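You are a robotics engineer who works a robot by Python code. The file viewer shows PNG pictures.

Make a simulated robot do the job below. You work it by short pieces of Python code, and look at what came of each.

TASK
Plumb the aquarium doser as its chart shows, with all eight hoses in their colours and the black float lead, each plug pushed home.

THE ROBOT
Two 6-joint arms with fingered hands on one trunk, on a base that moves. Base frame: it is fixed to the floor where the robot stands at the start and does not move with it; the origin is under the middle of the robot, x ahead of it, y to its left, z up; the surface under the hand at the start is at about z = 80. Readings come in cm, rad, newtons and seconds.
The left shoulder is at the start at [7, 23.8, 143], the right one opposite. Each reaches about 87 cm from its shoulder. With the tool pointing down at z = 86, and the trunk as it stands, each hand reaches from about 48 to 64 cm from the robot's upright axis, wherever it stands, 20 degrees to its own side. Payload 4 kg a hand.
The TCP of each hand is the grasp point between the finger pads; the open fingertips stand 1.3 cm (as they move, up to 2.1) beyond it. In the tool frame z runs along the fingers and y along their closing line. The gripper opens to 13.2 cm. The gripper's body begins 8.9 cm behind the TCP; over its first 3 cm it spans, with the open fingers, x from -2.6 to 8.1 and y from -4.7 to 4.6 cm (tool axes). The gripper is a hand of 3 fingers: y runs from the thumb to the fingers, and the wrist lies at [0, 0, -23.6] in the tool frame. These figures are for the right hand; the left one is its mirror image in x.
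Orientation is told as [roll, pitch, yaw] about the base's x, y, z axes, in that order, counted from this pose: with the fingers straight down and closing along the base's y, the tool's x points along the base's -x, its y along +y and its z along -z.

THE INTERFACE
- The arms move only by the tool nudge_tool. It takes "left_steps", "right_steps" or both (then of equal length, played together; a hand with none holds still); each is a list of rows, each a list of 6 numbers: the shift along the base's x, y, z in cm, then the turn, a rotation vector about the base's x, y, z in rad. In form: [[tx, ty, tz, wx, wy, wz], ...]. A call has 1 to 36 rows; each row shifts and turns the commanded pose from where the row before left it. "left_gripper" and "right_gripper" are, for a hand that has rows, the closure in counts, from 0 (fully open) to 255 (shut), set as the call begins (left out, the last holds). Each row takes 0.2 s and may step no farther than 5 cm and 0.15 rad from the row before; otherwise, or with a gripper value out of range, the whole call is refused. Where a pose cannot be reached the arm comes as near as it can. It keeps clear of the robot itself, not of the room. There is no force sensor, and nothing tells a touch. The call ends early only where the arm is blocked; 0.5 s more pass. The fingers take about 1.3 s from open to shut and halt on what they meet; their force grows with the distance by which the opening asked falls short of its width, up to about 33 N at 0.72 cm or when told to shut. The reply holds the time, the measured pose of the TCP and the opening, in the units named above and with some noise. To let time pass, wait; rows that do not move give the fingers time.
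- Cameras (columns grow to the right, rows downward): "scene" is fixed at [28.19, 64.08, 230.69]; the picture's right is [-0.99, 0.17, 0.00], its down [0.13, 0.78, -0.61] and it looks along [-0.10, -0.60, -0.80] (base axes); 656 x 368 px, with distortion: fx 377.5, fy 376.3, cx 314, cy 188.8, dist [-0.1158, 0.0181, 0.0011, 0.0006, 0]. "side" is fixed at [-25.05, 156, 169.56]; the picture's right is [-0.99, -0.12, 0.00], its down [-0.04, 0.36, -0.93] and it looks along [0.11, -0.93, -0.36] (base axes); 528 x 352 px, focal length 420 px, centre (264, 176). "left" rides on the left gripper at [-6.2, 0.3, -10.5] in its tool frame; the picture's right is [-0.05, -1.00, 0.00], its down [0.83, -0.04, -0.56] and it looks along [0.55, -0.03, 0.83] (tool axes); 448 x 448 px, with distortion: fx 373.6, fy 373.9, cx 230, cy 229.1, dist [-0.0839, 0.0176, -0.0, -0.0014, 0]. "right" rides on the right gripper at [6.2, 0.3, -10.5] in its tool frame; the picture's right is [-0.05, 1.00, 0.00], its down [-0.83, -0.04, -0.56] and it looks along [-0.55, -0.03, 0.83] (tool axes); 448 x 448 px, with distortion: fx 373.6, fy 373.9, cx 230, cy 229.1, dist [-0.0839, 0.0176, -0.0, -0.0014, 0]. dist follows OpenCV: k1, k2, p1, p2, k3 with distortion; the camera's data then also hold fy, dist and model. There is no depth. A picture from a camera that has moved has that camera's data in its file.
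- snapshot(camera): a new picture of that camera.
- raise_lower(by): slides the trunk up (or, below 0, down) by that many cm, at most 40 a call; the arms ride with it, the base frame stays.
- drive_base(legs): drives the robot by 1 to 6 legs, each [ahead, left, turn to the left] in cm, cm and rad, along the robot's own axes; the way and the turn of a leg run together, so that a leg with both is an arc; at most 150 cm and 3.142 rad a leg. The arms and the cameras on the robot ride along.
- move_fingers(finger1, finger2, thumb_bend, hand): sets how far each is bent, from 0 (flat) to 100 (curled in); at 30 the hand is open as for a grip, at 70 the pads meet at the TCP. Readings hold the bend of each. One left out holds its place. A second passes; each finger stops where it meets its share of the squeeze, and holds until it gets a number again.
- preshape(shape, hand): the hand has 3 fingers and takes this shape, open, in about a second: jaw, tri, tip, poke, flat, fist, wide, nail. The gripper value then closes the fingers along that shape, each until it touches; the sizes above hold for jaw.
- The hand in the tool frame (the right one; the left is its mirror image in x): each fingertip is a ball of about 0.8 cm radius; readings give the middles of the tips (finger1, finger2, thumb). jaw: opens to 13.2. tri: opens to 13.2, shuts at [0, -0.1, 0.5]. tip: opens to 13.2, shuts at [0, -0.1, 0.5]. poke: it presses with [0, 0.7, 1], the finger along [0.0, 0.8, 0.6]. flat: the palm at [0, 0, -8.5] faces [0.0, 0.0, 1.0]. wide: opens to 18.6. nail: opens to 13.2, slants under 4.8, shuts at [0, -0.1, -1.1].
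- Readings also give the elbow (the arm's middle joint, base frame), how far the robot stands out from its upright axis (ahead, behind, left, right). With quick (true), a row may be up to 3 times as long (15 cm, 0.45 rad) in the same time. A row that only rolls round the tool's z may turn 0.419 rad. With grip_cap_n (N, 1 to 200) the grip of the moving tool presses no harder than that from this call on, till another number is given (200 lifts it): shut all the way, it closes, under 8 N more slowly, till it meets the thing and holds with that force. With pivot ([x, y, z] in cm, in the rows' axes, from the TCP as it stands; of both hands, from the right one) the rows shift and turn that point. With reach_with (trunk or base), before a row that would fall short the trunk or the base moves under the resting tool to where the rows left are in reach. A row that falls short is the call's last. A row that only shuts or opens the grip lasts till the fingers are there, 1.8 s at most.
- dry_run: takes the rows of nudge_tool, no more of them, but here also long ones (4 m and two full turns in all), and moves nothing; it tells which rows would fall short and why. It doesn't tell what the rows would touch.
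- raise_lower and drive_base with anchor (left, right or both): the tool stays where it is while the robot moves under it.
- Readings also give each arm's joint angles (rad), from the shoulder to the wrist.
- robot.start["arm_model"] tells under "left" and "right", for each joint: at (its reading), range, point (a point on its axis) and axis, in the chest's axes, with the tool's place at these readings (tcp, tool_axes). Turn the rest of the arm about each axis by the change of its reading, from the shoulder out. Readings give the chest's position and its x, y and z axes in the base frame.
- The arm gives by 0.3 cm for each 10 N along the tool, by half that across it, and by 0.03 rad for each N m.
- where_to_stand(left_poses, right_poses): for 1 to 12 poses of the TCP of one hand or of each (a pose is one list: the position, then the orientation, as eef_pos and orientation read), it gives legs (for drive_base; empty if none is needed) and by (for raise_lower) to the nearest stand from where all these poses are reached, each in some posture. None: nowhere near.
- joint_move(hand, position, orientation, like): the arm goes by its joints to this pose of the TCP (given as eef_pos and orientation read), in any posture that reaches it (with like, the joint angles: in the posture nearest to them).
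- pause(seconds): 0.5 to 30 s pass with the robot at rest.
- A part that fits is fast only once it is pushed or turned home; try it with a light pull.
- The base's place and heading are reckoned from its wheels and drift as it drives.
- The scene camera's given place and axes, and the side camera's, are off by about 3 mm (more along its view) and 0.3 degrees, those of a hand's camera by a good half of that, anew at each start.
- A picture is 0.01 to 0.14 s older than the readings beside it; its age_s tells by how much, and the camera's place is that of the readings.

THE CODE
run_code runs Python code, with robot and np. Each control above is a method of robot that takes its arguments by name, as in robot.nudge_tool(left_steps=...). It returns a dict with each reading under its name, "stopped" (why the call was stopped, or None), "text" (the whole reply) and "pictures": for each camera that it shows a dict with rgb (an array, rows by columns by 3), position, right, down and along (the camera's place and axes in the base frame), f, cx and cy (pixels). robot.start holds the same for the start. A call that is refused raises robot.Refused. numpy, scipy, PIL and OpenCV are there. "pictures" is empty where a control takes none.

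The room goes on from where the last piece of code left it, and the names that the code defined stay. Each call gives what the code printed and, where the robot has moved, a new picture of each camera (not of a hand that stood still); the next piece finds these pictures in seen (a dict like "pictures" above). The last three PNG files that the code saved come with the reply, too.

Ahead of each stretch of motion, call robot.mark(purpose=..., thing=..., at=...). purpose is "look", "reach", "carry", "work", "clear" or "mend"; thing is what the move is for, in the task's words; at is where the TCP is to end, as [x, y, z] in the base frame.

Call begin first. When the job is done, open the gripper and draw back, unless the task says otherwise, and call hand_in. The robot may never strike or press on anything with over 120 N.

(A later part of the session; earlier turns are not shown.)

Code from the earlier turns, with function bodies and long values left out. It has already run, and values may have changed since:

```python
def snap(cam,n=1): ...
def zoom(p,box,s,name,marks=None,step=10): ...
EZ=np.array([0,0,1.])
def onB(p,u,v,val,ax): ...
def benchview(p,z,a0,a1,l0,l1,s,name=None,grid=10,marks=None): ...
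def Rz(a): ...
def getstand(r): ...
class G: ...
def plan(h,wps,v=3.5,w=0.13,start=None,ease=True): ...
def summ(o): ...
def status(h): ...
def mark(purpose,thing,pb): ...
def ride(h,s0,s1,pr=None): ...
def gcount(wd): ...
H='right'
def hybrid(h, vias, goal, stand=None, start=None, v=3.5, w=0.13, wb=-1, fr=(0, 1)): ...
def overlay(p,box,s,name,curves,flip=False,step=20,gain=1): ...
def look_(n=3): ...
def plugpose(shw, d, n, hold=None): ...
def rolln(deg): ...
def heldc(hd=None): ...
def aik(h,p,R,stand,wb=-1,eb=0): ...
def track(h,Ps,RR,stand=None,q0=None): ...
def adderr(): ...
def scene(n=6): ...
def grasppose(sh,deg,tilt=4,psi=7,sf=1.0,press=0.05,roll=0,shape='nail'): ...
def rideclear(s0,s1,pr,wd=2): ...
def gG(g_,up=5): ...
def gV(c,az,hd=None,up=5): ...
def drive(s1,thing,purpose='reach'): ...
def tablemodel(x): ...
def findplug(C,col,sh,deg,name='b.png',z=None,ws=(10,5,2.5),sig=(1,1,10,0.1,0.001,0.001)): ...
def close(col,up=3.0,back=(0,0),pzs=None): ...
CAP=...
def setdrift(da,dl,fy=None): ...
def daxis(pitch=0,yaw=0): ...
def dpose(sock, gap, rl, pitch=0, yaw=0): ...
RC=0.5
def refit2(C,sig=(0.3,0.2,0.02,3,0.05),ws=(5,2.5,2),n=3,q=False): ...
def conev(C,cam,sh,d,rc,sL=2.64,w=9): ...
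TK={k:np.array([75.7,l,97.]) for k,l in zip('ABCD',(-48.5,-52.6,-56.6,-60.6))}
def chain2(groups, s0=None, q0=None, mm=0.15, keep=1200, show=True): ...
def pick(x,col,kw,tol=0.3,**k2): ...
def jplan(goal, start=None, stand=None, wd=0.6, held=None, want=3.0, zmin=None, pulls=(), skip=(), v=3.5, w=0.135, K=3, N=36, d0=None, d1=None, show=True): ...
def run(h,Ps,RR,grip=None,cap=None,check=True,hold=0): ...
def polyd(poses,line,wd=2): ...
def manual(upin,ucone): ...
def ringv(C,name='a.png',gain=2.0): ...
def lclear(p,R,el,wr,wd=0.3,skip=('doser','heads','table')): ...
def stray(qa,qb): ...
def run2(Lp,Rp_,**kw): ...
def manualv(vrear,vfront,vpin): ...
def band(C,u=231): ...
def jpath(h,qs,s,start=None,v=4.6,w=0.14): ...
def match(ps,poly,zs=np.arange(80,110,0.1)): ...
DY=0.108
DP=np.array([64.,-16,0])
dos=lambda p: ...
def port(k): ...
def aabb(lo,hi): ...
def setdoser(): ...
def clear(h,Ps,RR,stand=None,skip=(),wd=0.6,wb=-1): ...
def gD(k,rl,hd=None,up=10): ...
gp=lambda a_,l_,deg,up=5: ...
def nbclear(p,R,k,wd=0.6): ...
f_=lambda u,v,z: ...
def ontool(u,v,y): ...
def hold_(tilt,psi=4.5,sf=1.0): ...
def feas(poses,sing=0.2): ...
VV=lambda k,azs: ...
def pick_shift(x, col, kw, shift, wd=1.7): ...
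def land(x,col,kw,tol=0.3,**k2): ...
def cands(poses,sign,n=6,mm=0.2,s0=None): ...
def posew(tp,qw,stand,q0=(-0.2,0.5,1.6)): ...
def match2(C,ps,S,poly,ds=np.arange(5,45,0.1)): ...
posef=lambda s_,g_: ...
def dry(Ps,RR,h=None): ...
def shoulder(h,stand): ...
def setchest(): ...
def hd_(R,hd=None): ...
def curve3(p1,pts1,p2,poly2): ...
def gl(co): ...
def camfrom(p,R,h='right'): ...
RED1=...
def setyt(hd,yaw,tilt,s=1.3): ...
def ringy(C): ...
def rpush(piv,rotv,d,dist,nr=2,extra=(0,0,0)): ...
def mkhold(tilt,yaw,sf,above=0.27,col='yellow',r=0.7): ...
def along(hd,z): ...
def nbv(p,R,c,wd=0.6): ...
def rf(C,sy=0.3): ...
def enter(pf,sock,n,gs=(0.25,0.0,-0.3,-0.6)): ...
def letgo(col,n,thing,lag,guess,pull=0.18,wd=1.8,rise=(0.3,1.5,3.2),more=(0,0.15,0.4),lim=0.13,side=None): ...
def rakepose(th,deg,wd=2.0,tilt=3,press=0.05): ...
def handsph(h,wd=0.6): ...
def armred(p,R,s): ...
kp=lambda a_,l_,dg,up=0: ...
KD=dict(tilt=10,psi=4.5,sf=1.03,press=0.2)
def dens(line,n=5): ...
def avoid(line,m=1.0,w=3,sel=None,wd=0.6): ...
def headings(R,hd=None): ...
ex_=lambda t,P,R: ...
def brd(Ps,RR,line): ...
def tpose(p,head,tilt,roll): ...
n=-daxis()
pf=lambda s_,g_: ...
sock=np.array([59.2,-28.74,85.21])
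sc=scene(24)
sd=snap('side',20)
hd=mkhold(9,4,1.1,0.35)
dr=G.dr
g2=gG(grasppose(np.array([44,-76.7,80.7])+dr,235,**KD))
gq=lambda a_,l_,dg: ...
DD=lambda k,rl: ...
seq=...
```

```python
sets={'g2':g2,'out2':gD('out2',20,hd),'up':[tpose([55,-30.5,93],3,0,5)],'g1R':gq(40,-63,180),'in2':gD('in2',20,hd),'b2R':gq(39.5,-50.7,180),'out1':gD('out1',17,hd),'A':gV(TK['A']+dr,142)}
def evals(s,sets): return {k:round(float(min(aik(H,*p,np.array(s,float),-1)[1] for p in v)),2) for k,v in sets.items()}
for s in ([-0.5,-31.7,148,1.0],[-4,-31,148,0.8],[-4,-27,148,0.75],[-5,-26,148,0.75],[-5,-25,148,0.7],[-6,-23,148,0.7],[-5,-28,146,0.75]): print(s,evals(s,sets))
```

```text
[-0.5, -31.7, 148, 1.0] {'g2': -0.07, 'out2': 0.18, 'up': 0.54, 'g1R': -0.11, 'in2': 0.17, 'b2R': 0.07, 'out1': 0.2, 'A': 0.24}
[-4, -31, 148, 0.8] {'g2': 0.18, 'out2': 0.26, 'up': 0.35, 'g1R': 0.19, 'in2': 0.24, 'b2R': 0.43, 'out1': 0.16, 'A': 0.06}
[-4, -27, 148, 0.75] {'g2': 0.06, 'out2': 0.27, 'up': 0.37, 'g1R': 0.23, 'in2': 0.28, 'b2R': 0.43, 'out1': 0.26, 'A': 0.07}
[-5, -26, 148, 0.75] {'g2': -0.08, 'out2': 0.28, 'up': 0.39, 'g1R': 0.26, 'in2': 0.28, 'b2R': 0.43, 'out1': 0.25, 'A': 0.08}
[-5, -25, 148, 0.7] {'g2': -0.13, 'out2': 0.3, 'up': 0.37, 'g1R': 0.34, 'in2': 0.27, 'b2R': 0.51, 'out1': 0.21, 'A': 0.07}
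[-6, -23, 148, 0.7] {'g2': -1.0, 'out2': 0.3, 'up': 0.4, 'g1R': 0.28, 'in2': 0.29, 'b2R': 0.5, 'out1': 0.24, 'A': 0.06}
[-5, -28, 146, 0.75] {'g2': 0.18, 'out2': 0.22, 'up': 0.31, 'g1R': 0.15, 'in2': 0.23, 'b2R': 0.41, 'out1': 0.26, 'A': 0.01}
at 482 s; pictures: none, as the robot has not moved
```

```python
s0=getstand(G.r);s1=np.array([-4,-29.5,s0[2],0.76])
pr_=tpose([61,-33,100.5],-22,8,0)
Ps,RR=plan(H,[tpose([55.1,-29.6,89.3],4,3,13),tpose([55.1,-30.5,92],3,0,6),tpose([56.2,-30.8,96.3],0,1,3),pr_],v=3.2,w=0.13)
o=track(H,Ps,RR);cl=clear(H,Ps,RR,skip=('pI',),wd=1.9);print(summ(o),cl,brd(Ps,RR,RED1+G.dr),rideclear(s0,s1,pr_),ride(H,s0,s1,pr_)[0])
mark('reach','green hose, free plug',g2[0][0])
if min(c[0] for c in cl.values())>0.4 and dry(Ps,RR):
    run(H,Ps,RR,grip=gcount(2.2));status(H);drive(s1,'green hose',None);print(setchest())
    C=look_(6);overlay(C,np.array([0,0,448,448]),2,'a.png',[],step=40,gain=1.1)
    sc=scene(16);benchview(sc,80.5,30,85,-85,15,10,'b.png')
    sd=snap('side',12);zoom(sd,(140,125,230,215),9,'c.png',step=10)
```

```text
rows 10 minmargin 0.39@1 maxstep 0.25 endq [-0.62  1.36  1.92  0.98 -1.11  0.28] elbowz 116 {'FR': (2.2, 0, 33), 'cFR': (3.1, 1, 36), 'heads': (0.76, 3, 5), 'doser': (1.54, 3, 9)} [ 2.9  2.9  2.1  1.5  2.6  5.   6.5  8.1  9.6 10.1] ({}, 'base front 27.8', 'left hand', array([-17.39,  22.04,  70.91])) [ 55.48 -45.24 100.5 ]
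t=484.8 right [ 61.15 -33.06 100.63] err [ 0.15 -0.06  0.13] [0.003, -0.006, 0.001] w 2.14 q [-0.66  1.42  1.93  1.   -1.05  0.32] tips [[1.29, 1.89, -1.11], [-1.21, 1.89, -1.08], [-0.03, -2.02, -1.2]]
stand [ -4.43 -29.23 148.     0.76] t 486.6 hand [ 55.41 -45.28 100.42]
[  1.08  -1.84 148.07]
at 487 s; pictures: scene, right, left, side, a.png, b.png, c.png
```

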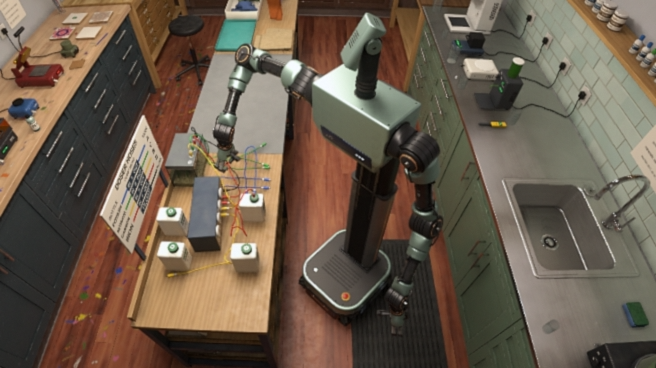

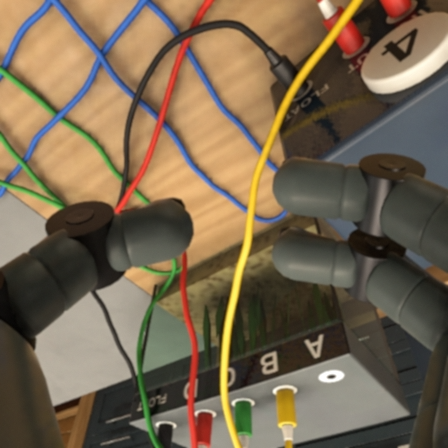

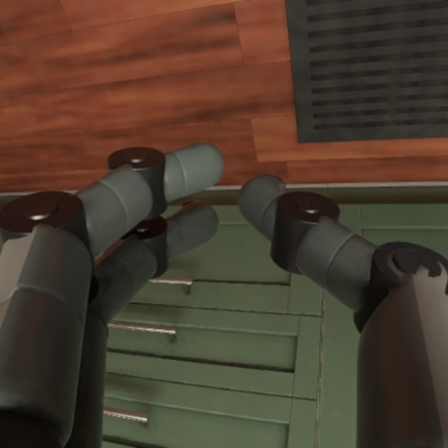

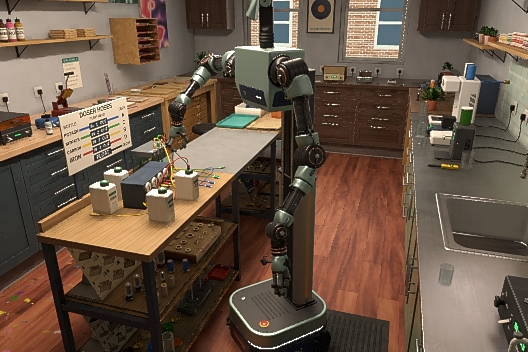

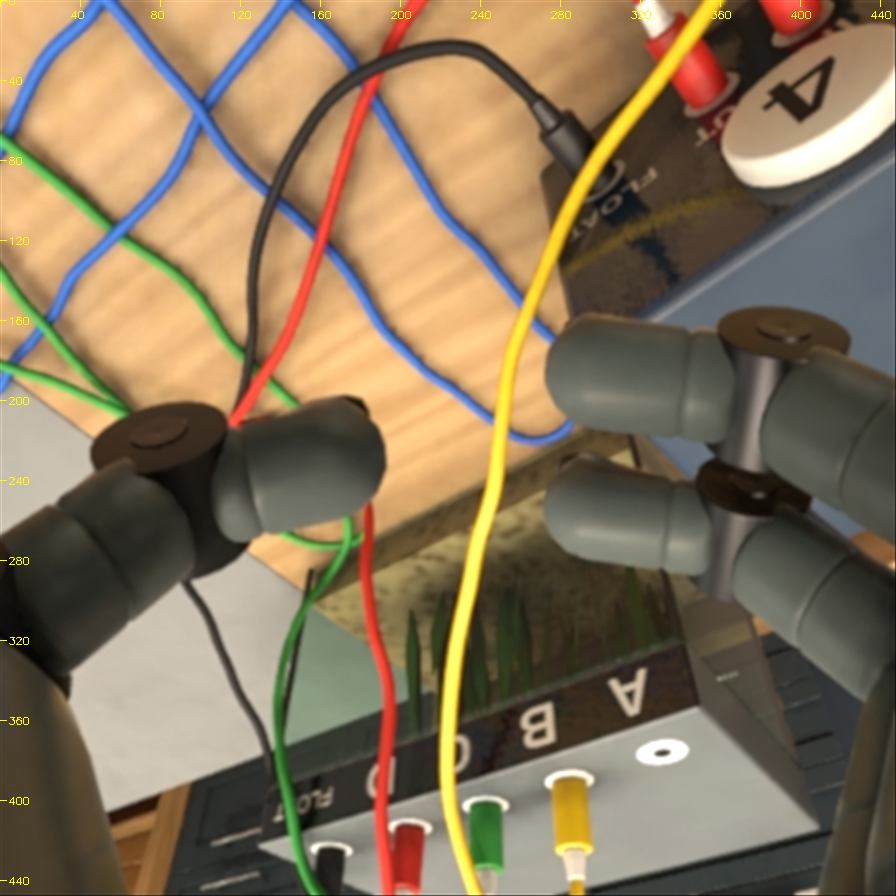

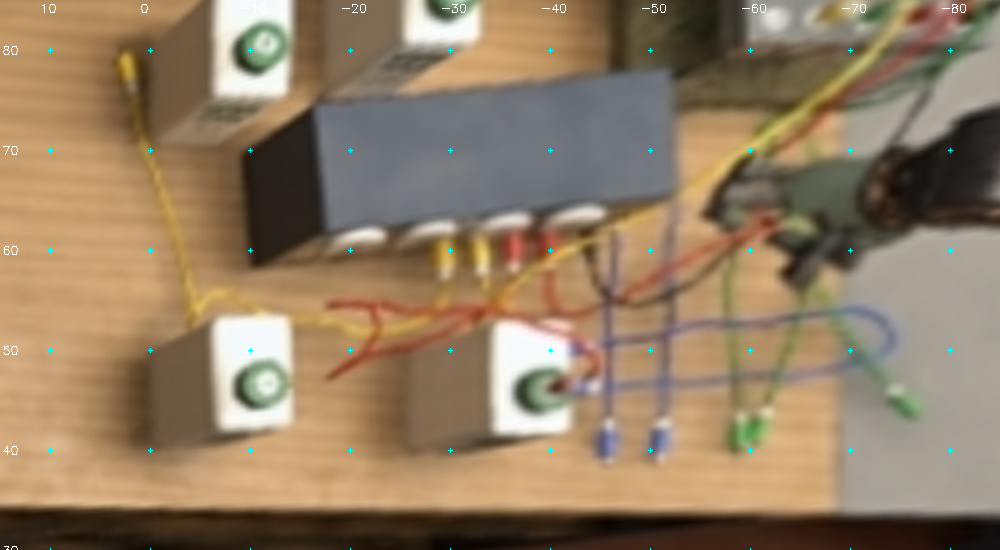

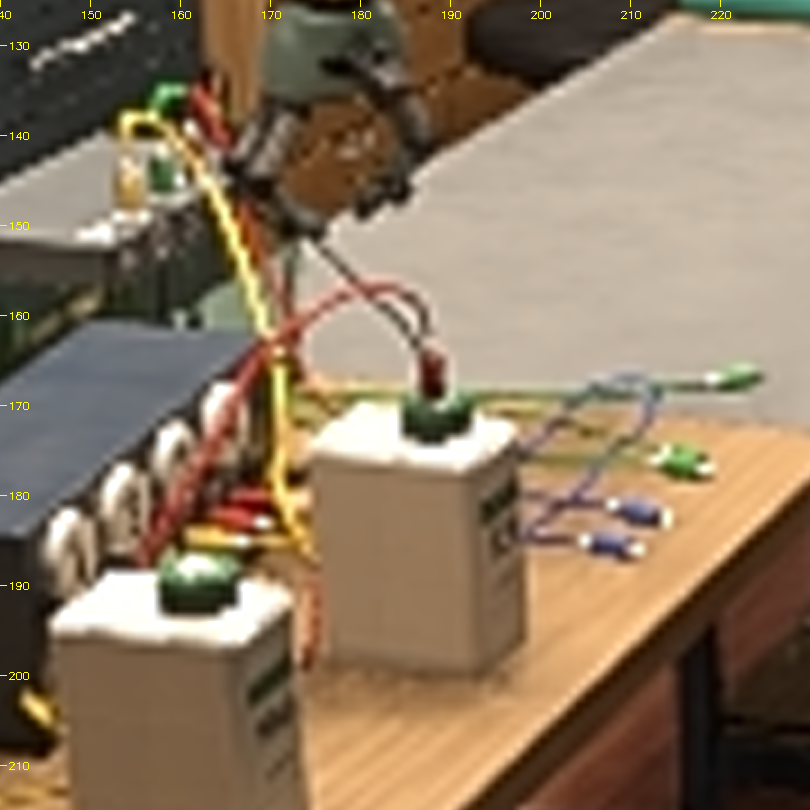

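```python
cA=onB(C,331,376,97.05,2);print(cA-TK['A'],'tank corner',onB(C,130,422,97.05,2))
benchview(sc,80.7,38,52,-82,-68,50,'a.png',grid=2)
# blue/green crossing as a check of scene vs odometry
print(onB(C,101,53,80.5,2),onB(C,61,117,80.5,2),onB(C,22,163,80.5,2))
```

```text
[-1.1  -2.79  0.05] tank corner [ 71.27 -70.07  97.05]
[ 49.93 -53.61  80.5 ] [ 51.06 -60.43  80.5 ] [ 51.36 -67.24  80.5 ]
at 487 s; pictures: a.png
```

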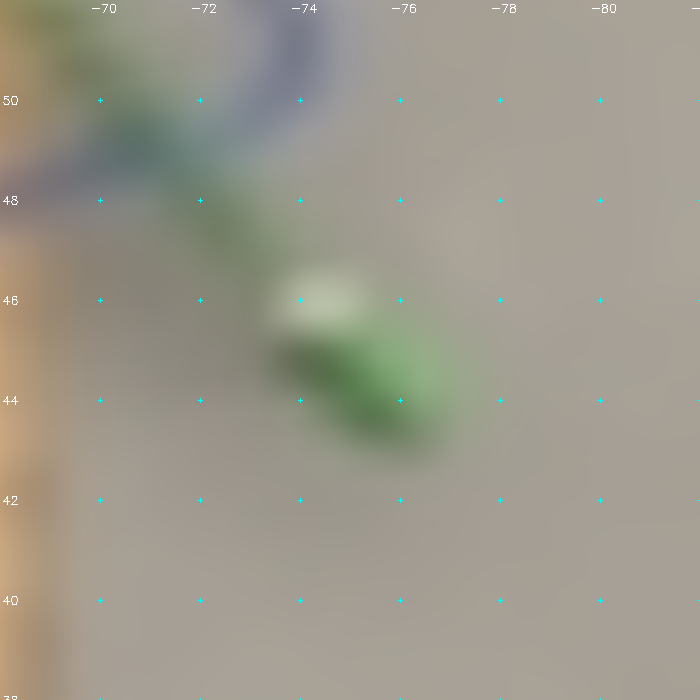

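```python
setdrift(-0.6,-2.3)
KD=dict(tilt=8,psi=5,sf=1.0,press=0.2)
sh=np.array([41.3,-78.1,80.69]);deg=220;g=grasppose(sh,deg,**KD);pre=(g[0]+EZ*3.2,g[1]);print(aik(H,*g,getstand(G.r),-1)[:2])
Ps,RR=jplan(pre,want=3,wd=2.2,d1=[0,0,-1],K=4,v=3.8)
if dry(Ps,RR) and G.pm>0.08 and G.pc>1.5:
    run(H,Ps,RR);status(H);adderr();C=G.C=look_(4)
    x=findplug(C,'green',sh,deg,name='a.png',ws=(25,12,6,3))
```

```text
(array([-0.64,  0.85,  0.81,  1.42, -0.71,  0.66]), np.float64(0.17171321461830058))
rows 14 minmargin 0.10@7 maxstep 0.10 endq [-0.83  0.95  1.01  1.5  -0.66  0.8 ] elbowz 133 {'blk': (3.0, 6, 4), 'table': (3.1, 13, 0)} rot 100 of 99 
   [[55, -47, 99], [53, -49, 98], [52, -52, 96], [51, -55, 94], [49, -57, 93], [48, -60, 91], [47, -63, 90], [46, -66, 89], [44, -69, 88], [44, -72, 87], [43, -75, 85], [43, -76, 85], [43, -77, 84], [43, -77, 83]]
t=490.7 right [ 42.72 -76.9   83.22] err [-0.07 -0.1   0.18] [-0.006, -0.005, -0.002] w 2.14 q [-0.84  0.96  1.03  1.48 -0.66  0.82] tips [[1.29, 1.89, -1.11], [-1.21, 1.89, -1.08], [-0.03, -2.02, -1.2]]
plug [ 41.44 -77.99 220.25   0.69   2.64  80.69] rms 0.21 38
at 491 s; pictures: scene, right, side, a.png
```

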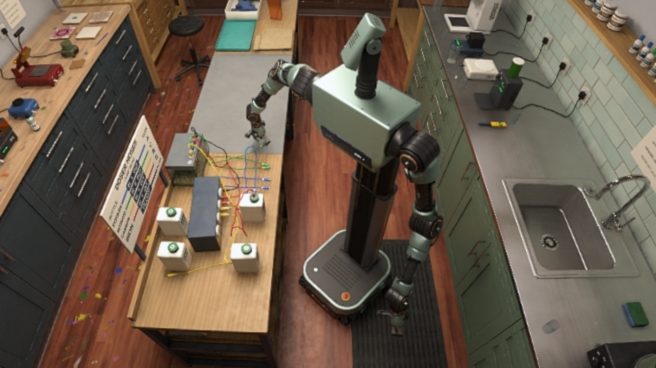

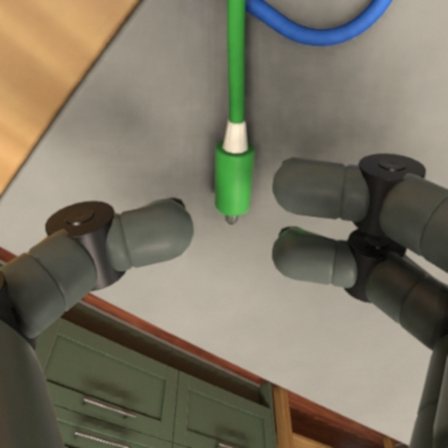

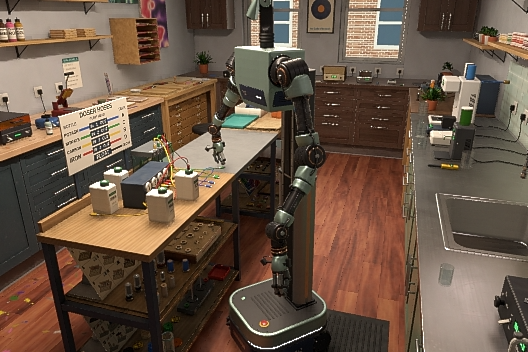

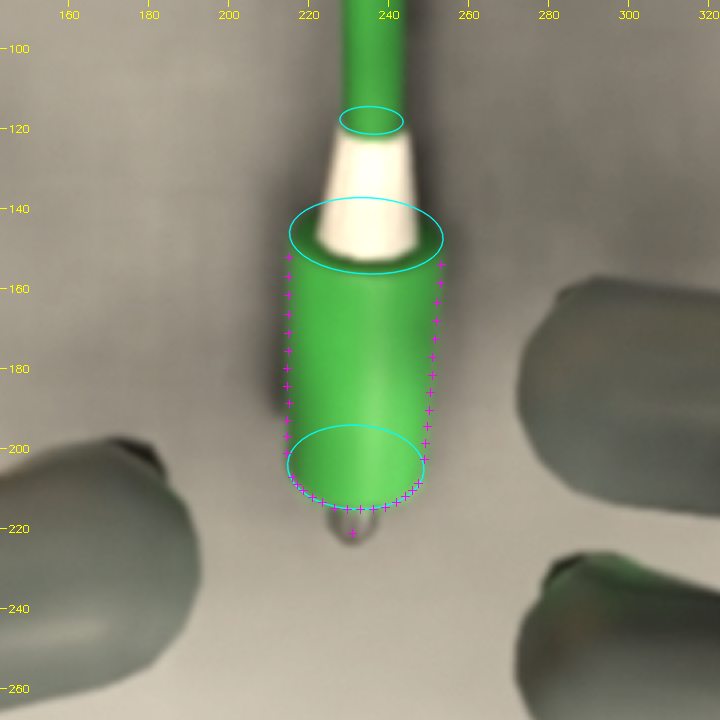

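```python
m=tablemodel(x);print('cone cue',conev(C,C,m[0],m[1],RC))
ok=pick(x,'green',dict(KD,tilt=7));print(ok)
if ok:
    m=tablemodel(G.xd);print('cone cue on table',conev(G.Cd,G.Cd,m[0],m[1],RC))
    refit2(G.Ch);overlay(G.Ch,np.array([150,130,310,320]),4,'b.png',heldc(),step=20,gain=1.2)
```

```text
cone cue 0.05817351983639472
t=491.9 right [ 42.99 -76.81  80.13] err [ 0.01 -0.2   0.42] [-0.005, -0.004, 0.004] w 2.14 q [-0.65  0.85  0.82  1.44 -0.69  0.65] tips [[1.29, 1.89, -1.11], [-1.21, 1.89, -1.08], [-0.03, -2.02, -1.2]]
plug [ 41.44 -77.96 220.15   0.7    2.64  80.69] rms 0.41 38
z 80.13 target 79.80537989213335
False
at 492 s; pictures: scene, right, side, a.png
```

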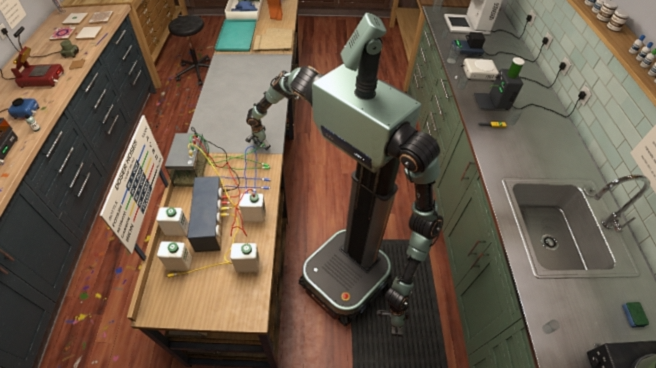

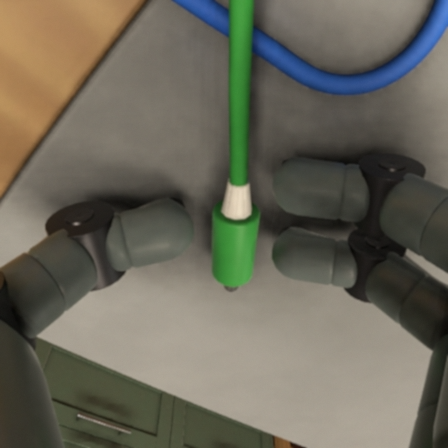

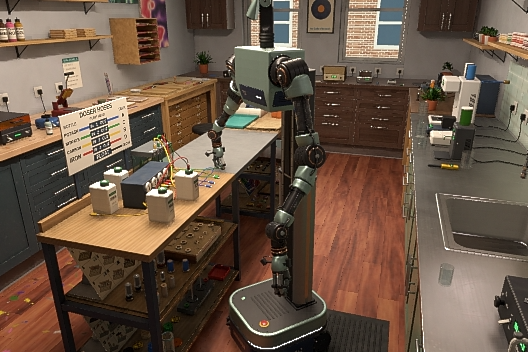

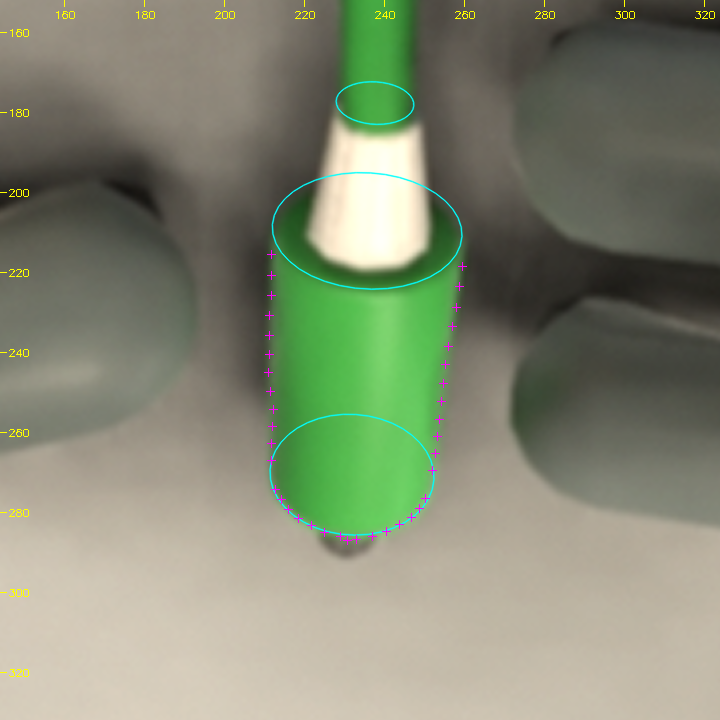

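```python
close('green',pzs=[79.8,79.8,79.8])
m=tablemodel(G.xd);print('cone cue on table',conev(G.Cd,G.Cd,m[0],m[1],RC))
refit2(G.Ch);overlay(G.Ch,np.array([150,130,310,320]),4,'b.png',heldc(),step=20,gain=1.2)
```

```text
t=493.3 right [ 43.02 -76.8   80.13] err [ 0.03 -0.18  0.42] [-0.005, -0.004, 0.002] w 0.65 q [-0.65  0.85  0.82  1.44 -0.69  0.65] tips [[1.12, 0.98, -1.09], [-1.29, 1.09, -1.06], [-0.01, -1.36, -1.24]]
t=494.5 right [ 42.98 -76.7   82.9 ] err [-0.   -0.09  0.19] [-0.005, -0.004, 0.002] w 0.36 q [-0.82  0.95  1.01  1.5  -0.65  0.78] tips [[1.19, 0.77, -1.12], [-1.29, 1.09, -1.0], [-0.06, -1.21, -1.18]]
pick z 79.88250000000001
hold [ 0.09  0.04 -0.    3.22 -0.05] rms 0.51 n 20 sh [-2.16 -0.13 -0.55] d [-0.99 -0.03  0.12]
tips s [3.42 0.96 2.12] above [0.16 0.35 0.37] yaw 1.9 tilt 7.0
cone cue on table 0.5081301667904778
refit2 [ 0.06 -0.01 -0.   -0.61] dpitch -2.1 res -0.19 sh [-2.21 -0.14 -0.48]
tips s [3.49 1.04 2.18] above [0.09 0.36 0.35] yaw 2.5 tilt 9.2
at 495 s; pictures: scene, right, side, a.png, b.png
```

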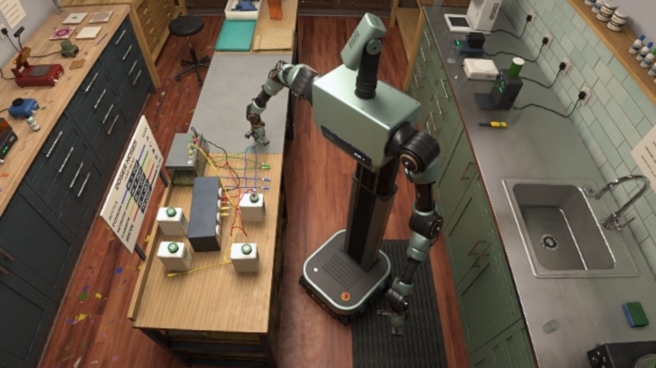

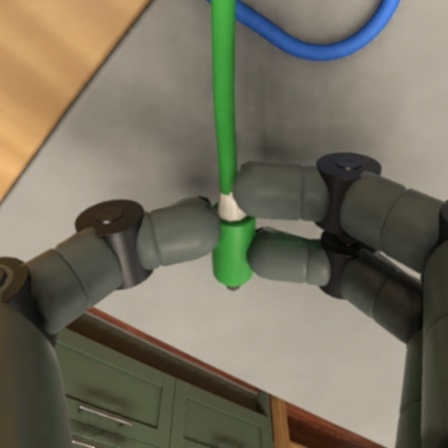

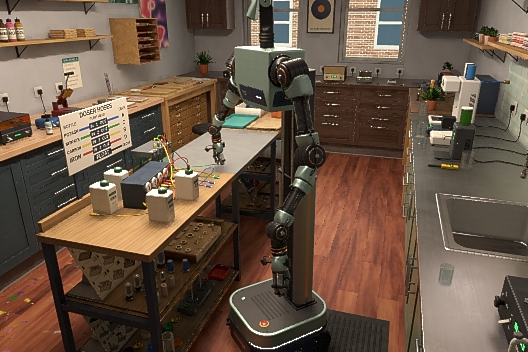

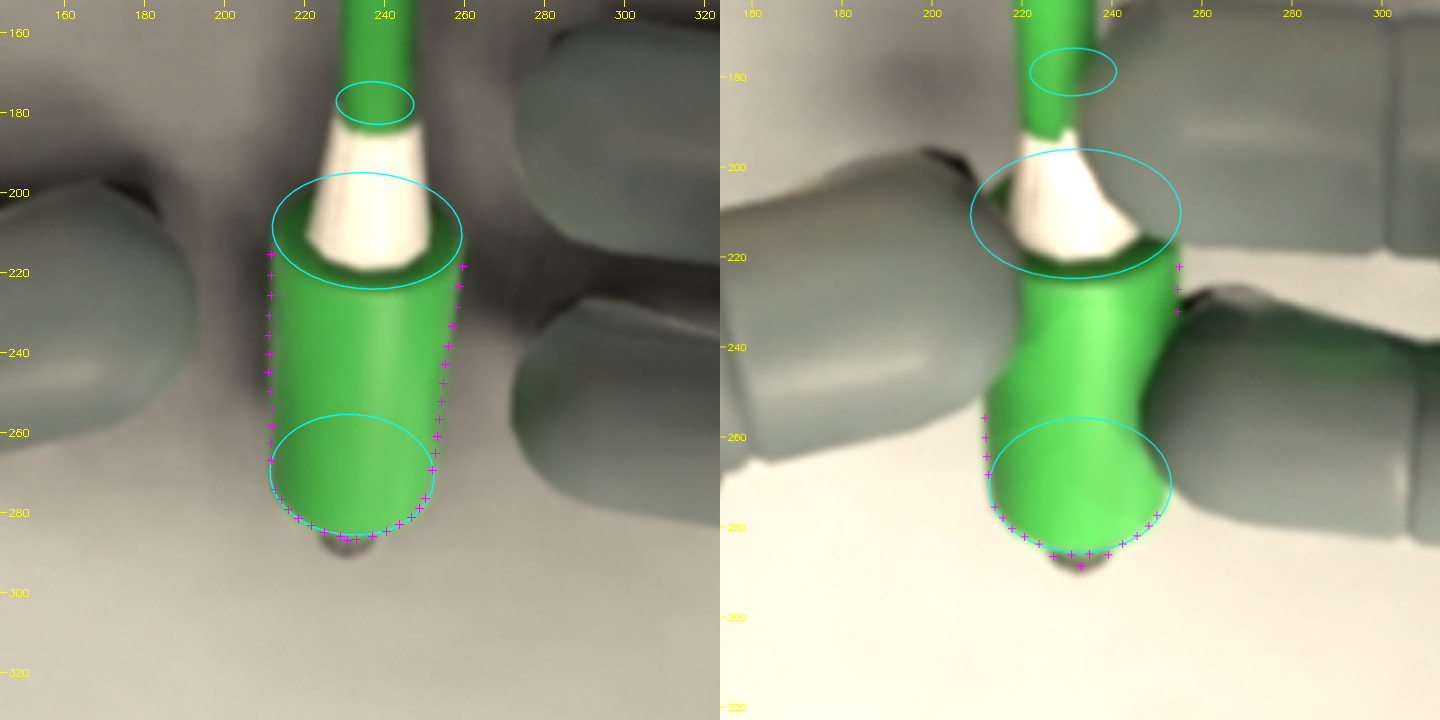

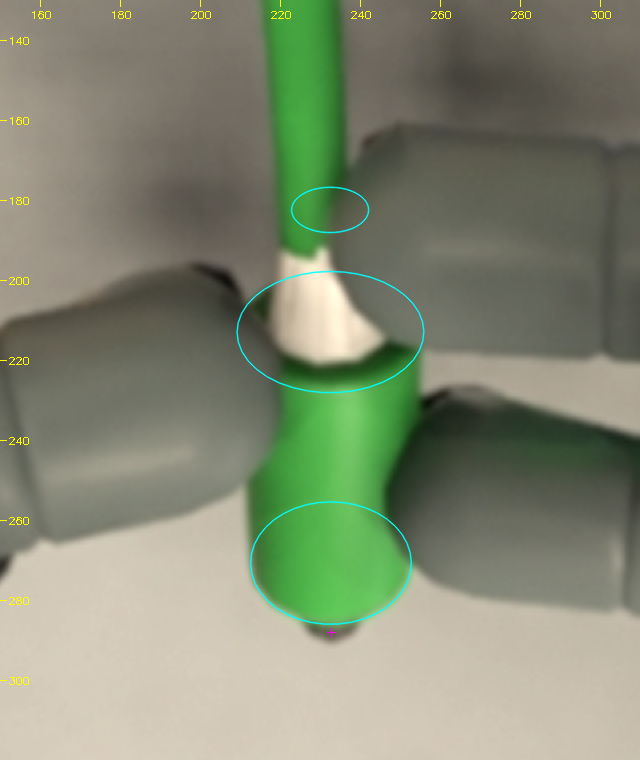

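```python
G.hold=along(G.hold,-0.55);G.hold=setyt(G.hold,2.5,8.5);manual(232.8,229.3)
s_=getstand(G.r)
for tp,qw in [((53,-58,110),(0.8,-1.2,0.1)),((53,-58,110),(0.6,-1.5,0.1)),((56,-38,114),(0.4,-1.6,-0.9)),((56,-38,114),(0.3,-1.7,-1.2)),((56,-22,113),(0.2,-1.7,-1.4))]:
    pr_,q=posew(np.array(tp,float),qw,s_);print(np.round(q,2),hd_(pr_[1]),np.round(aik(H,*pr_,s_,-1)[1],2))
w1,_=posew(np.array([56,-40,114.]),(0.4,-1.65,-0.9),s_)
Ps,RR=jplan(w1,want=3,held=G.hold,d0=[0.3,0.2,1],d1=[0,1,0],K=4,v=3.3,pulls=[(0.3,np.array([48,-71,98.]),0.5),(0.65,np.array([53,-58,111.]),0.5)]);print(np.round(headings(RR)))
```

```text
manual [-0.01  0.02]
tips s [3.41 0.95 2.14] above [0.05 0.3  0.3 ] yaw 1.3 tilt 8.5
[-1.21  2.04  2.01  0.8  -1.2   0.1 ] ('head 17 pitch 0 toolz', array([ 0.34, -0.61, -0.72])) 0.31
[-1.21  1.96  2.15  0.6  -1.5   0.1 ] ('head 25 pitch 3 toolz', array([ 0.5 , -0.64, -0.58])) 0.23
[-0.49  1.33  2.41  0.4  -1.6  -0.9 ] ('head 53 pitch 7 toolz', array([ 0.59, -0.15, -0.79])) 0.11
[-0.43  1.15  2.4   0.3  -1.7  -1.2 ] ('head 58 pitch 2 toolz', array([ 0.6 , -0.17, -0.78])) 0.11
[-0.01  0.45  2.23  0.2  -1.7  -1.4 ] ('head 45 pitch 20 toolz', array([ 0.47,  0.19, -0.86])) 0.29
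rows 26 minmargin 0.10@17 maxstep 0.13 endq [-0.52  1.36  2.4   0.4  -1.65 -0.9 ] elbowz 133 {'table': (3.8, 0, 0)} rot 191 of 173 
   [[43, -76, 84], [45, -75, 89], [47, -73, 95], [49, -69, 100], [51, -64, 105], [53, -59, 109], [55, -53, 112], [56, -47, 114], [56, -41, 114]]
[-133. -127. -121. -115. -108. -101.  -93.  -85.  -77.  -68.  -59.  -50.  -41.  -32.  -23.  -15.   -7.   -0.    7.   14.   21.   28.   35.   42.
   48.   52.]
at 495 s; pictures: none, as the robot has not moved
```

```python
w1,q=posew(np.array([56,-42,113.]),(0.45,-1.65,-0.2),s_);print(np.round(q,2),hd_(w1[1]))
Ps,RR=jplan(w1,want=3,held=G.hold,d0=[0.3,0.2,1],d1=[0,1,0],K=4,v=3.3,pulls=[(0.3,np.array([48,-71,98.]),0.5),(0.65,np.array([53,-58,110.]),0.5)]);print(np.round(headings(RR)))
if dry(Ps,RR) and G.pm>0.08 and G.pc>1.5:
    mark('carry','green hose to OUT 2',port('out2'));run(H,Ps,RR);status(H);C=look_(4)
    sc=scene(16);zoom(sc,(175,115,280,215),9,'a.png',step=10)
    sd=snap('side',12);zoom(sd,(135,100,230,200),9,'b.png',step=10)
```

```text
[-0.55  1.4   2.36  0.45 -1.65 -0.2 ] ('head 17 pitch 21 toolz', array([ 0.56, -0.29, -0.78]))
rows 22 minmargin 0.10@15 maxstep 0.11 endq [-0.55  1.4   2.36  0.45 -1.65 -0.2 ] elbowz 134 {} rot 158 of 150 
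   [[43, -76, 84], [45, -76, 88], [46, -74, 92], [48, -72, 97], [50, -68, 101], [51, -64, 105], [52, -60, 108], [54, -56, 111], [55, -51, 112], [56, -47, 113], [56, -43, 113]]
[-133. -128. -122. -116. -110. -103.  -96.  -88.  -79.  -70.  -61.  -53.  -44.  -36.  -29.  -21.  -14.   -7.   -0.    7.   14.   17.]
right hand would fall short: row 21 (row 21: the arm can't take that pose from this posture; short by 2.0 cm and 0.14 rad; another posture of the arm reaches the last pose; with reach_with the robot looks for a place from which the rows are in reach)
right fingertips at the last pose, as now bent (base frame): [[46.1, -50.4, 113.2], [48.2, -49.7, 114.1], [47.0, -52.0, 114.6]]
at 495 s; pictures: scene, side
```

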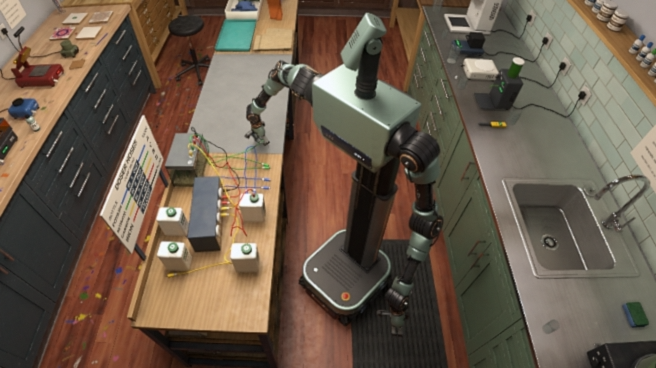

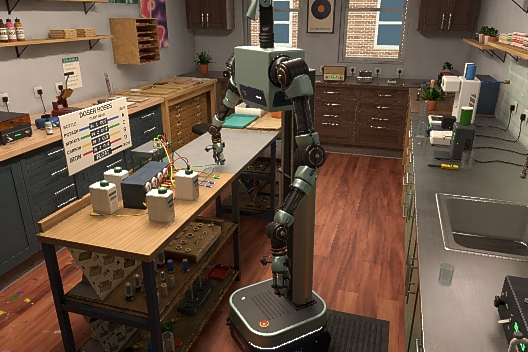

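```python
w1,q=posew(np.array([58,-36,110.]),(0.4,-1.68,-0.3),s_);print(np.round(q,2),hd_(w1[1]))
Ps,RR=jplan(w1,want=3,held=G.hold,d0=[0.3,0.2,1],d1=[0,1,0],K=4,v=3.3,pulls=[(0.3,np.array([48,-70,97.]),0.4),(0.62,np.array([54,-56,106.]),0.4)]);print(np.round(headings(RR)))
if dry(Ps,RR) and G.pm>0.08 and G.pc>1.5:
    mark('carry','green hose to OUT 2',port('out2'));run(H,Ps,RR);status(H);C=look_(4)
    sc=scene(16);zoom(sc,(175,115,280,215),9,'a.png',step=10)
    sd=snap('side',12);zoom(sd,(135,100,230,200),9,'b.png',step=10)
```

```text
[-0.25  0.94  2.2   0.4  -1.68 -0.3 ] ('head -5 pitch 19 toolz', array([ 0.45, -0.13, -0.88]))
rows 21 minmargin 0.18@15 maxstep 0.14 endq [-0.25  0.94  2.2   0.4  -1.68 -0.3 ] elbowz 128 {'table': (3.9, 0, 0)} rot 144 of 131 
   [[43, -76, 84], [45, -75, 88], [46, -74, 92], [48, -70, 96], [50, -65, 100], [52, -61, 103], [54, -56, 106], [56, -50, 108], [57, -45, 110], [58, -40, 110], [58, -36, 110]]
[-133. -128. -123. -117. -112. -105.  -98.  -91.  -84.  -77.  -69.  -61.  -54.  -47.  -41.  -34.  -27.  -21.  -14.   -8.   -5.]
t=499.8 right [ 58.27 -36.16 110.26] err [ 0.27 -0.16  0.26] [0.006, 0.002, -0.003] w 0.34 q [-0.26  0.98  2.2   0.43 -1.65 -0.28] tips [[1.19, 0.77, -1.12], [-1.29, 1.09, -1.0], [-0.06, -1.21, -1.18]]
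at 500 s; pictures: scene, right, side, a.png, b.png
```

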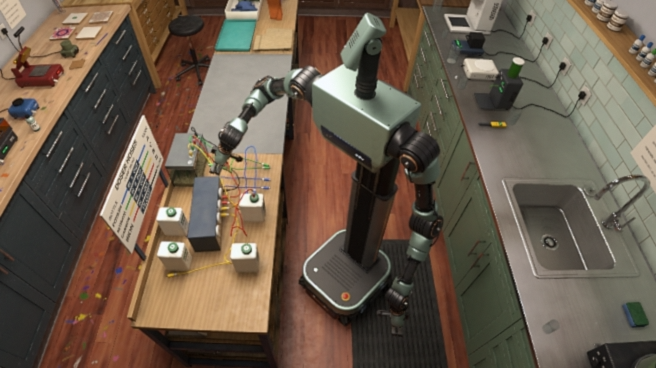

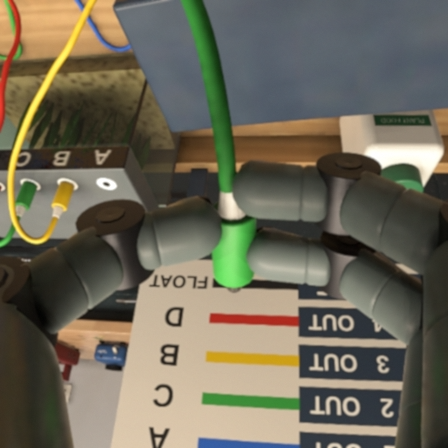

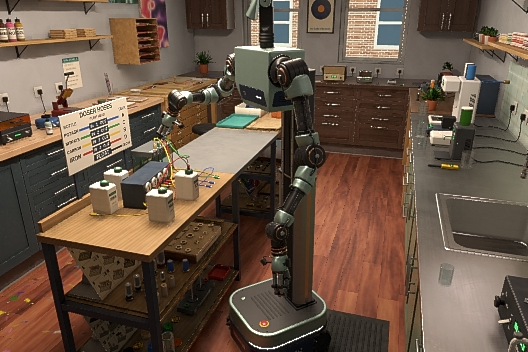

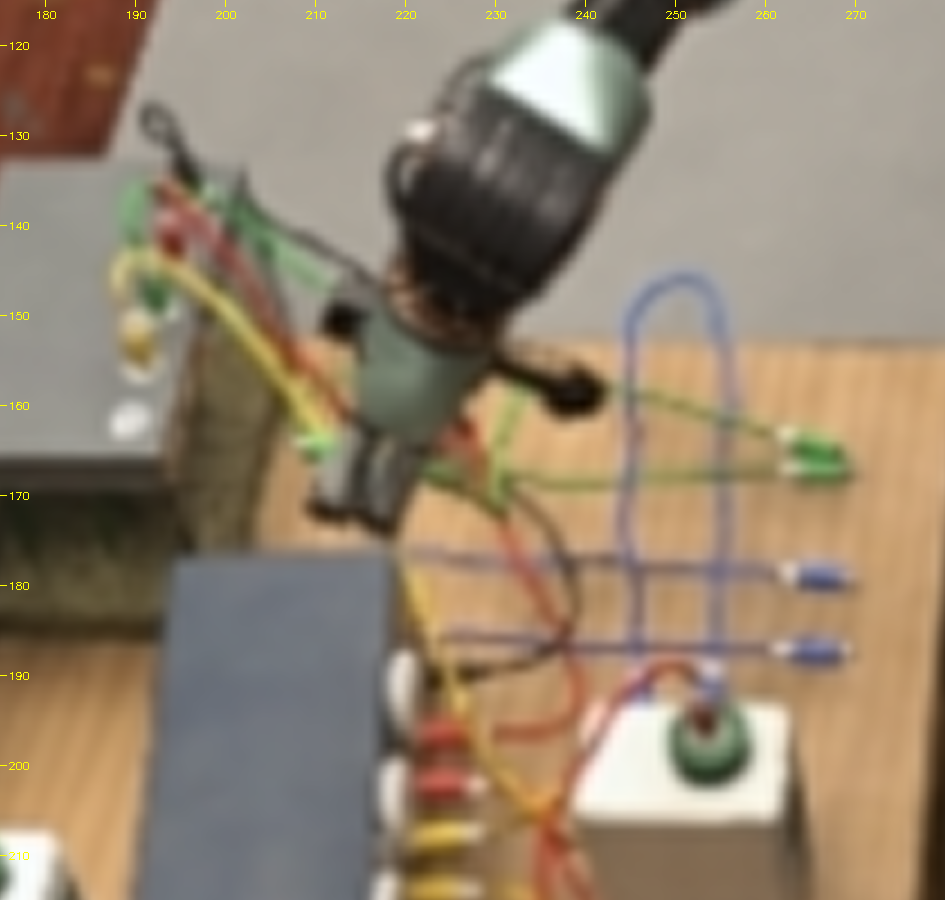

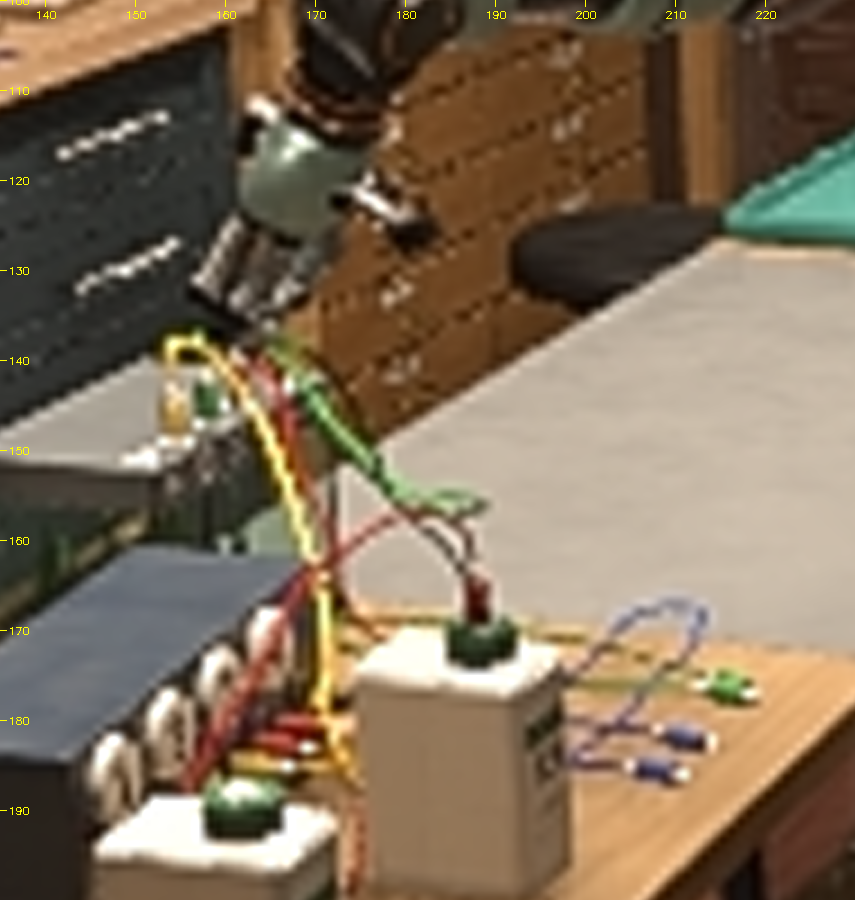

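```python
w2,q=posew(np.array([60,-21,116.]),(0.3,-1.68,-0.9),s_);print(np.round(q,2),hd_(w2[1]))
Ps,RR=hybrid(H,[],w2,v=2.2);o=track(H,Ps,RR);print(summ(o),clear(H,Ps,RR))
if dry(Ps,RR):
    run(H,Ps,RR);status(H);C=look_(4)
    sc=scene(16);zoom(sc,(175,115,280,215),9,'a.png',step=10)
    sd=snap('side',12);zoom(sd,(125,100,220,200),9,'b.png',step=10)
```

```text
[ 0.1   0.54  2.16  0.3  -1.68 -0.9 ] ('head 16 pitch 24 toolz', array([ 0.49,  0.23, -0.84]))
rows 9 minmargin 0.30@2 maxstep 0.08 endq [ 0.1   0.54  2.16  0.3  -1.68 -0.9 ] elbowz 120 {}
t=502.1 right [ 60.13 -21.18 116.06] err [ 0.13 -0.18  0.06] [0.012, 0.005, 0.003] w 0.34 q [ 0.09  0.57  2.15  0.34 -1.66 -0.88] tips [[1.19, 0.77, -1.12], [-1.29, 1.09, -1.0], [-0.06, -1.21, -1.18]]
at 504 s; pictures: scene, right, side, a.png, b.png
```

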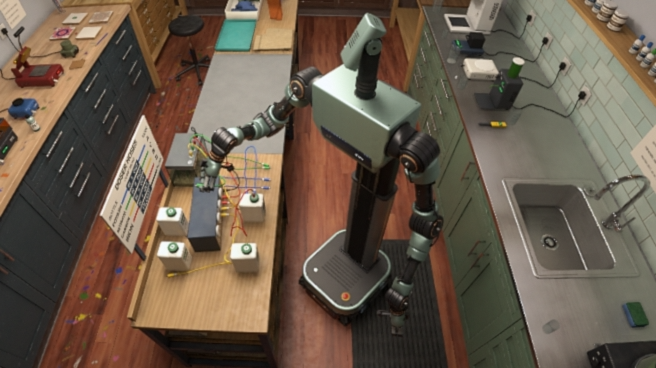

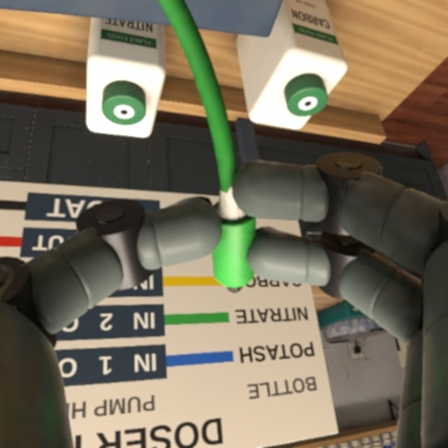

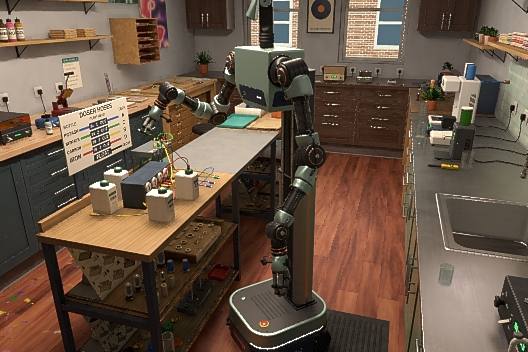

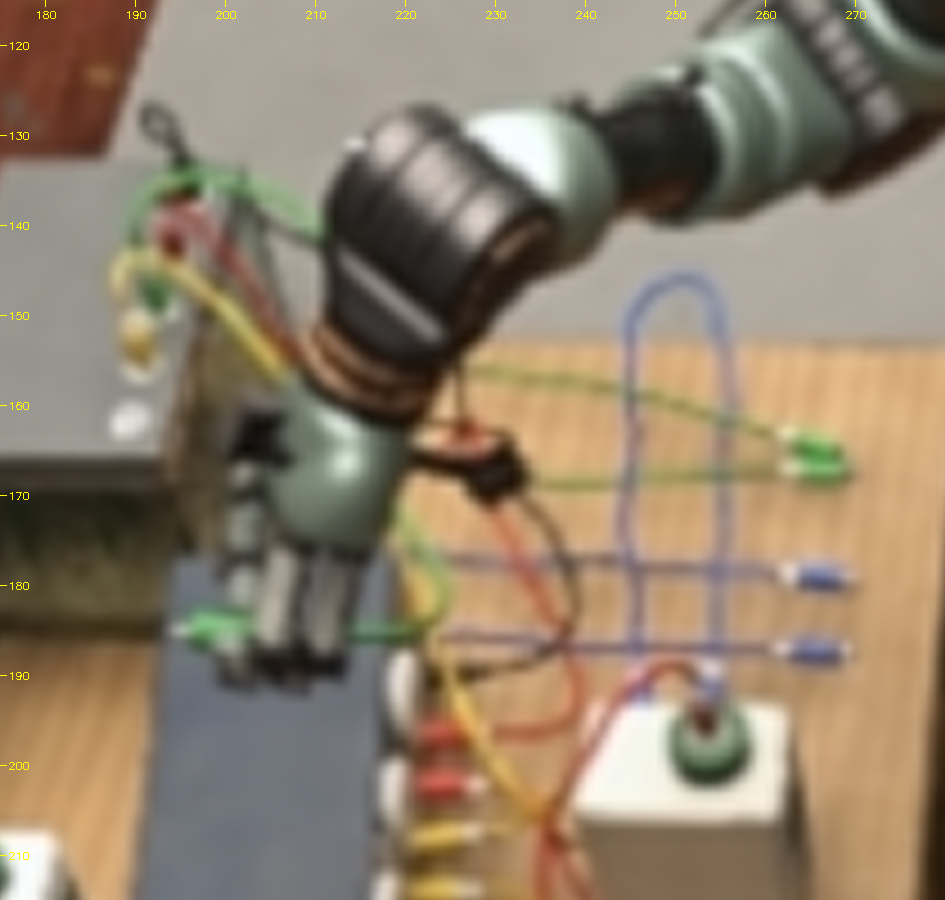

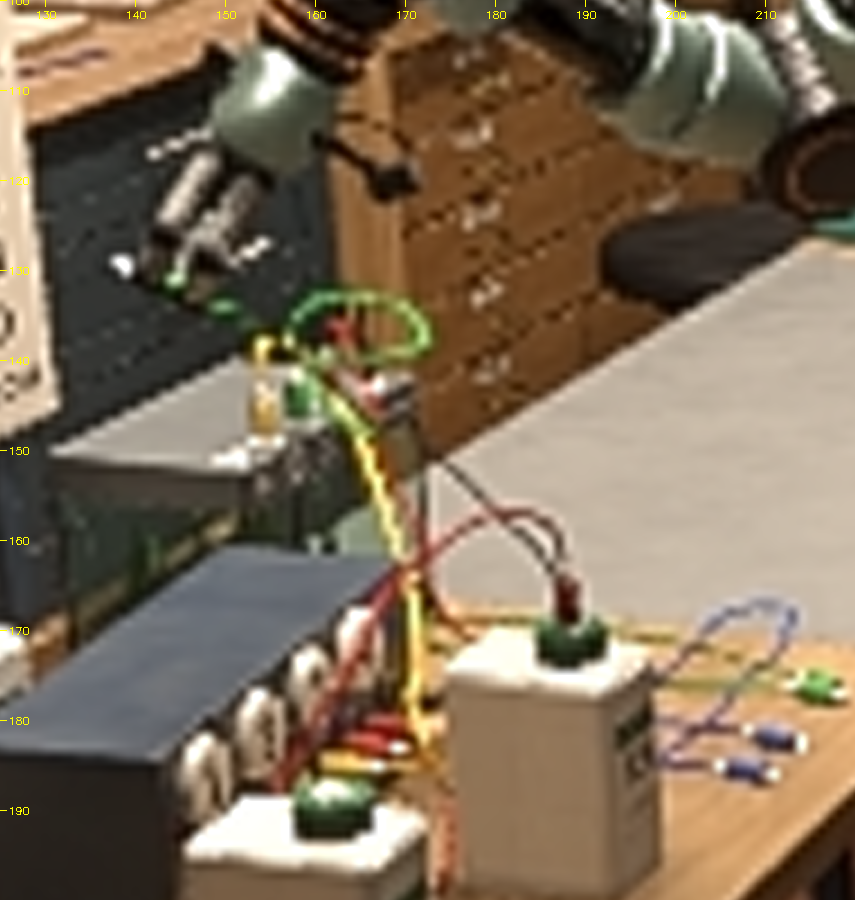

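```python
for k,px in (('NITRATE',(124,113)),('CARBON',(308,103))): print(k,onB(C,*px,96.3,2)-CAP[k])
P_=onB(C,272,37,94,2);print('doser rear-left',P_,(P_-DP)@Rz(DY)+DP);P_=onB(C,20,10,94,2);print((P_-DP)@Rz(DY)+DP)
h0=dict(G.hold);rf(C);overlay(C,np.array([190,160,275,300]),5,'a.png',heldc(),step=10)
def downplan(k,rl,entry,first=None,gap=1.6,up=1.0):
    g0=dpose(port(k),gap,rl);g0=(g0[0]+[0,0,up],g0[1]);wps=[tpose(np.array(p,float)+G.dr,h_,t_,r_) for p,h_,t_,r_ in entry]+[g0]
    if first is None: Ps,RR=plan(H,wps,v=2.9,w=0.11)
    else:
        P1,R1=first(wps[0]);P2,R2=plan(H,wps[1:],v=2.6,w=0.1,start=wps[0],ease=False);Ps=np.vstack([P1,P2]);RR=np.concatenate([R1,R2])
    o=track(H,Ps,RR);cl=clear(H,Ps,RR,skip=('pI',));G.pm=min(a[1] for a in o);G.pc=min(c[0] for c in cl.values());print(summ(o),cl)
    print('bracket',brd(Ps,RR,RED1+G.dr),'hand',polyd(list(zip(Ps,RR)),RED1+G.dr,0.6));print(np.round(Ps,1).tolist());return Ps,RR
```

```text
NITRATE [ 0.64 -3.18  0.  ]
CARBON [-0.35 -2.77  0.  ]
doser rear-left [ 69.42 -12.48  94.  ] [ 69.76 -13.09  94.  ]
[ 69.04 -33.3   94.  ]
refit2 [0.02 0.07 0.   0.04] dpitch 1.5 res -0.05 sh [-2.19 -0.09 -0.6 ]
tips s [3.43 0.96 2.15] above [0.1  0.29 0.32] yaw 1.3 tilt 7.0
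at 504 s; pictures: a.png
```

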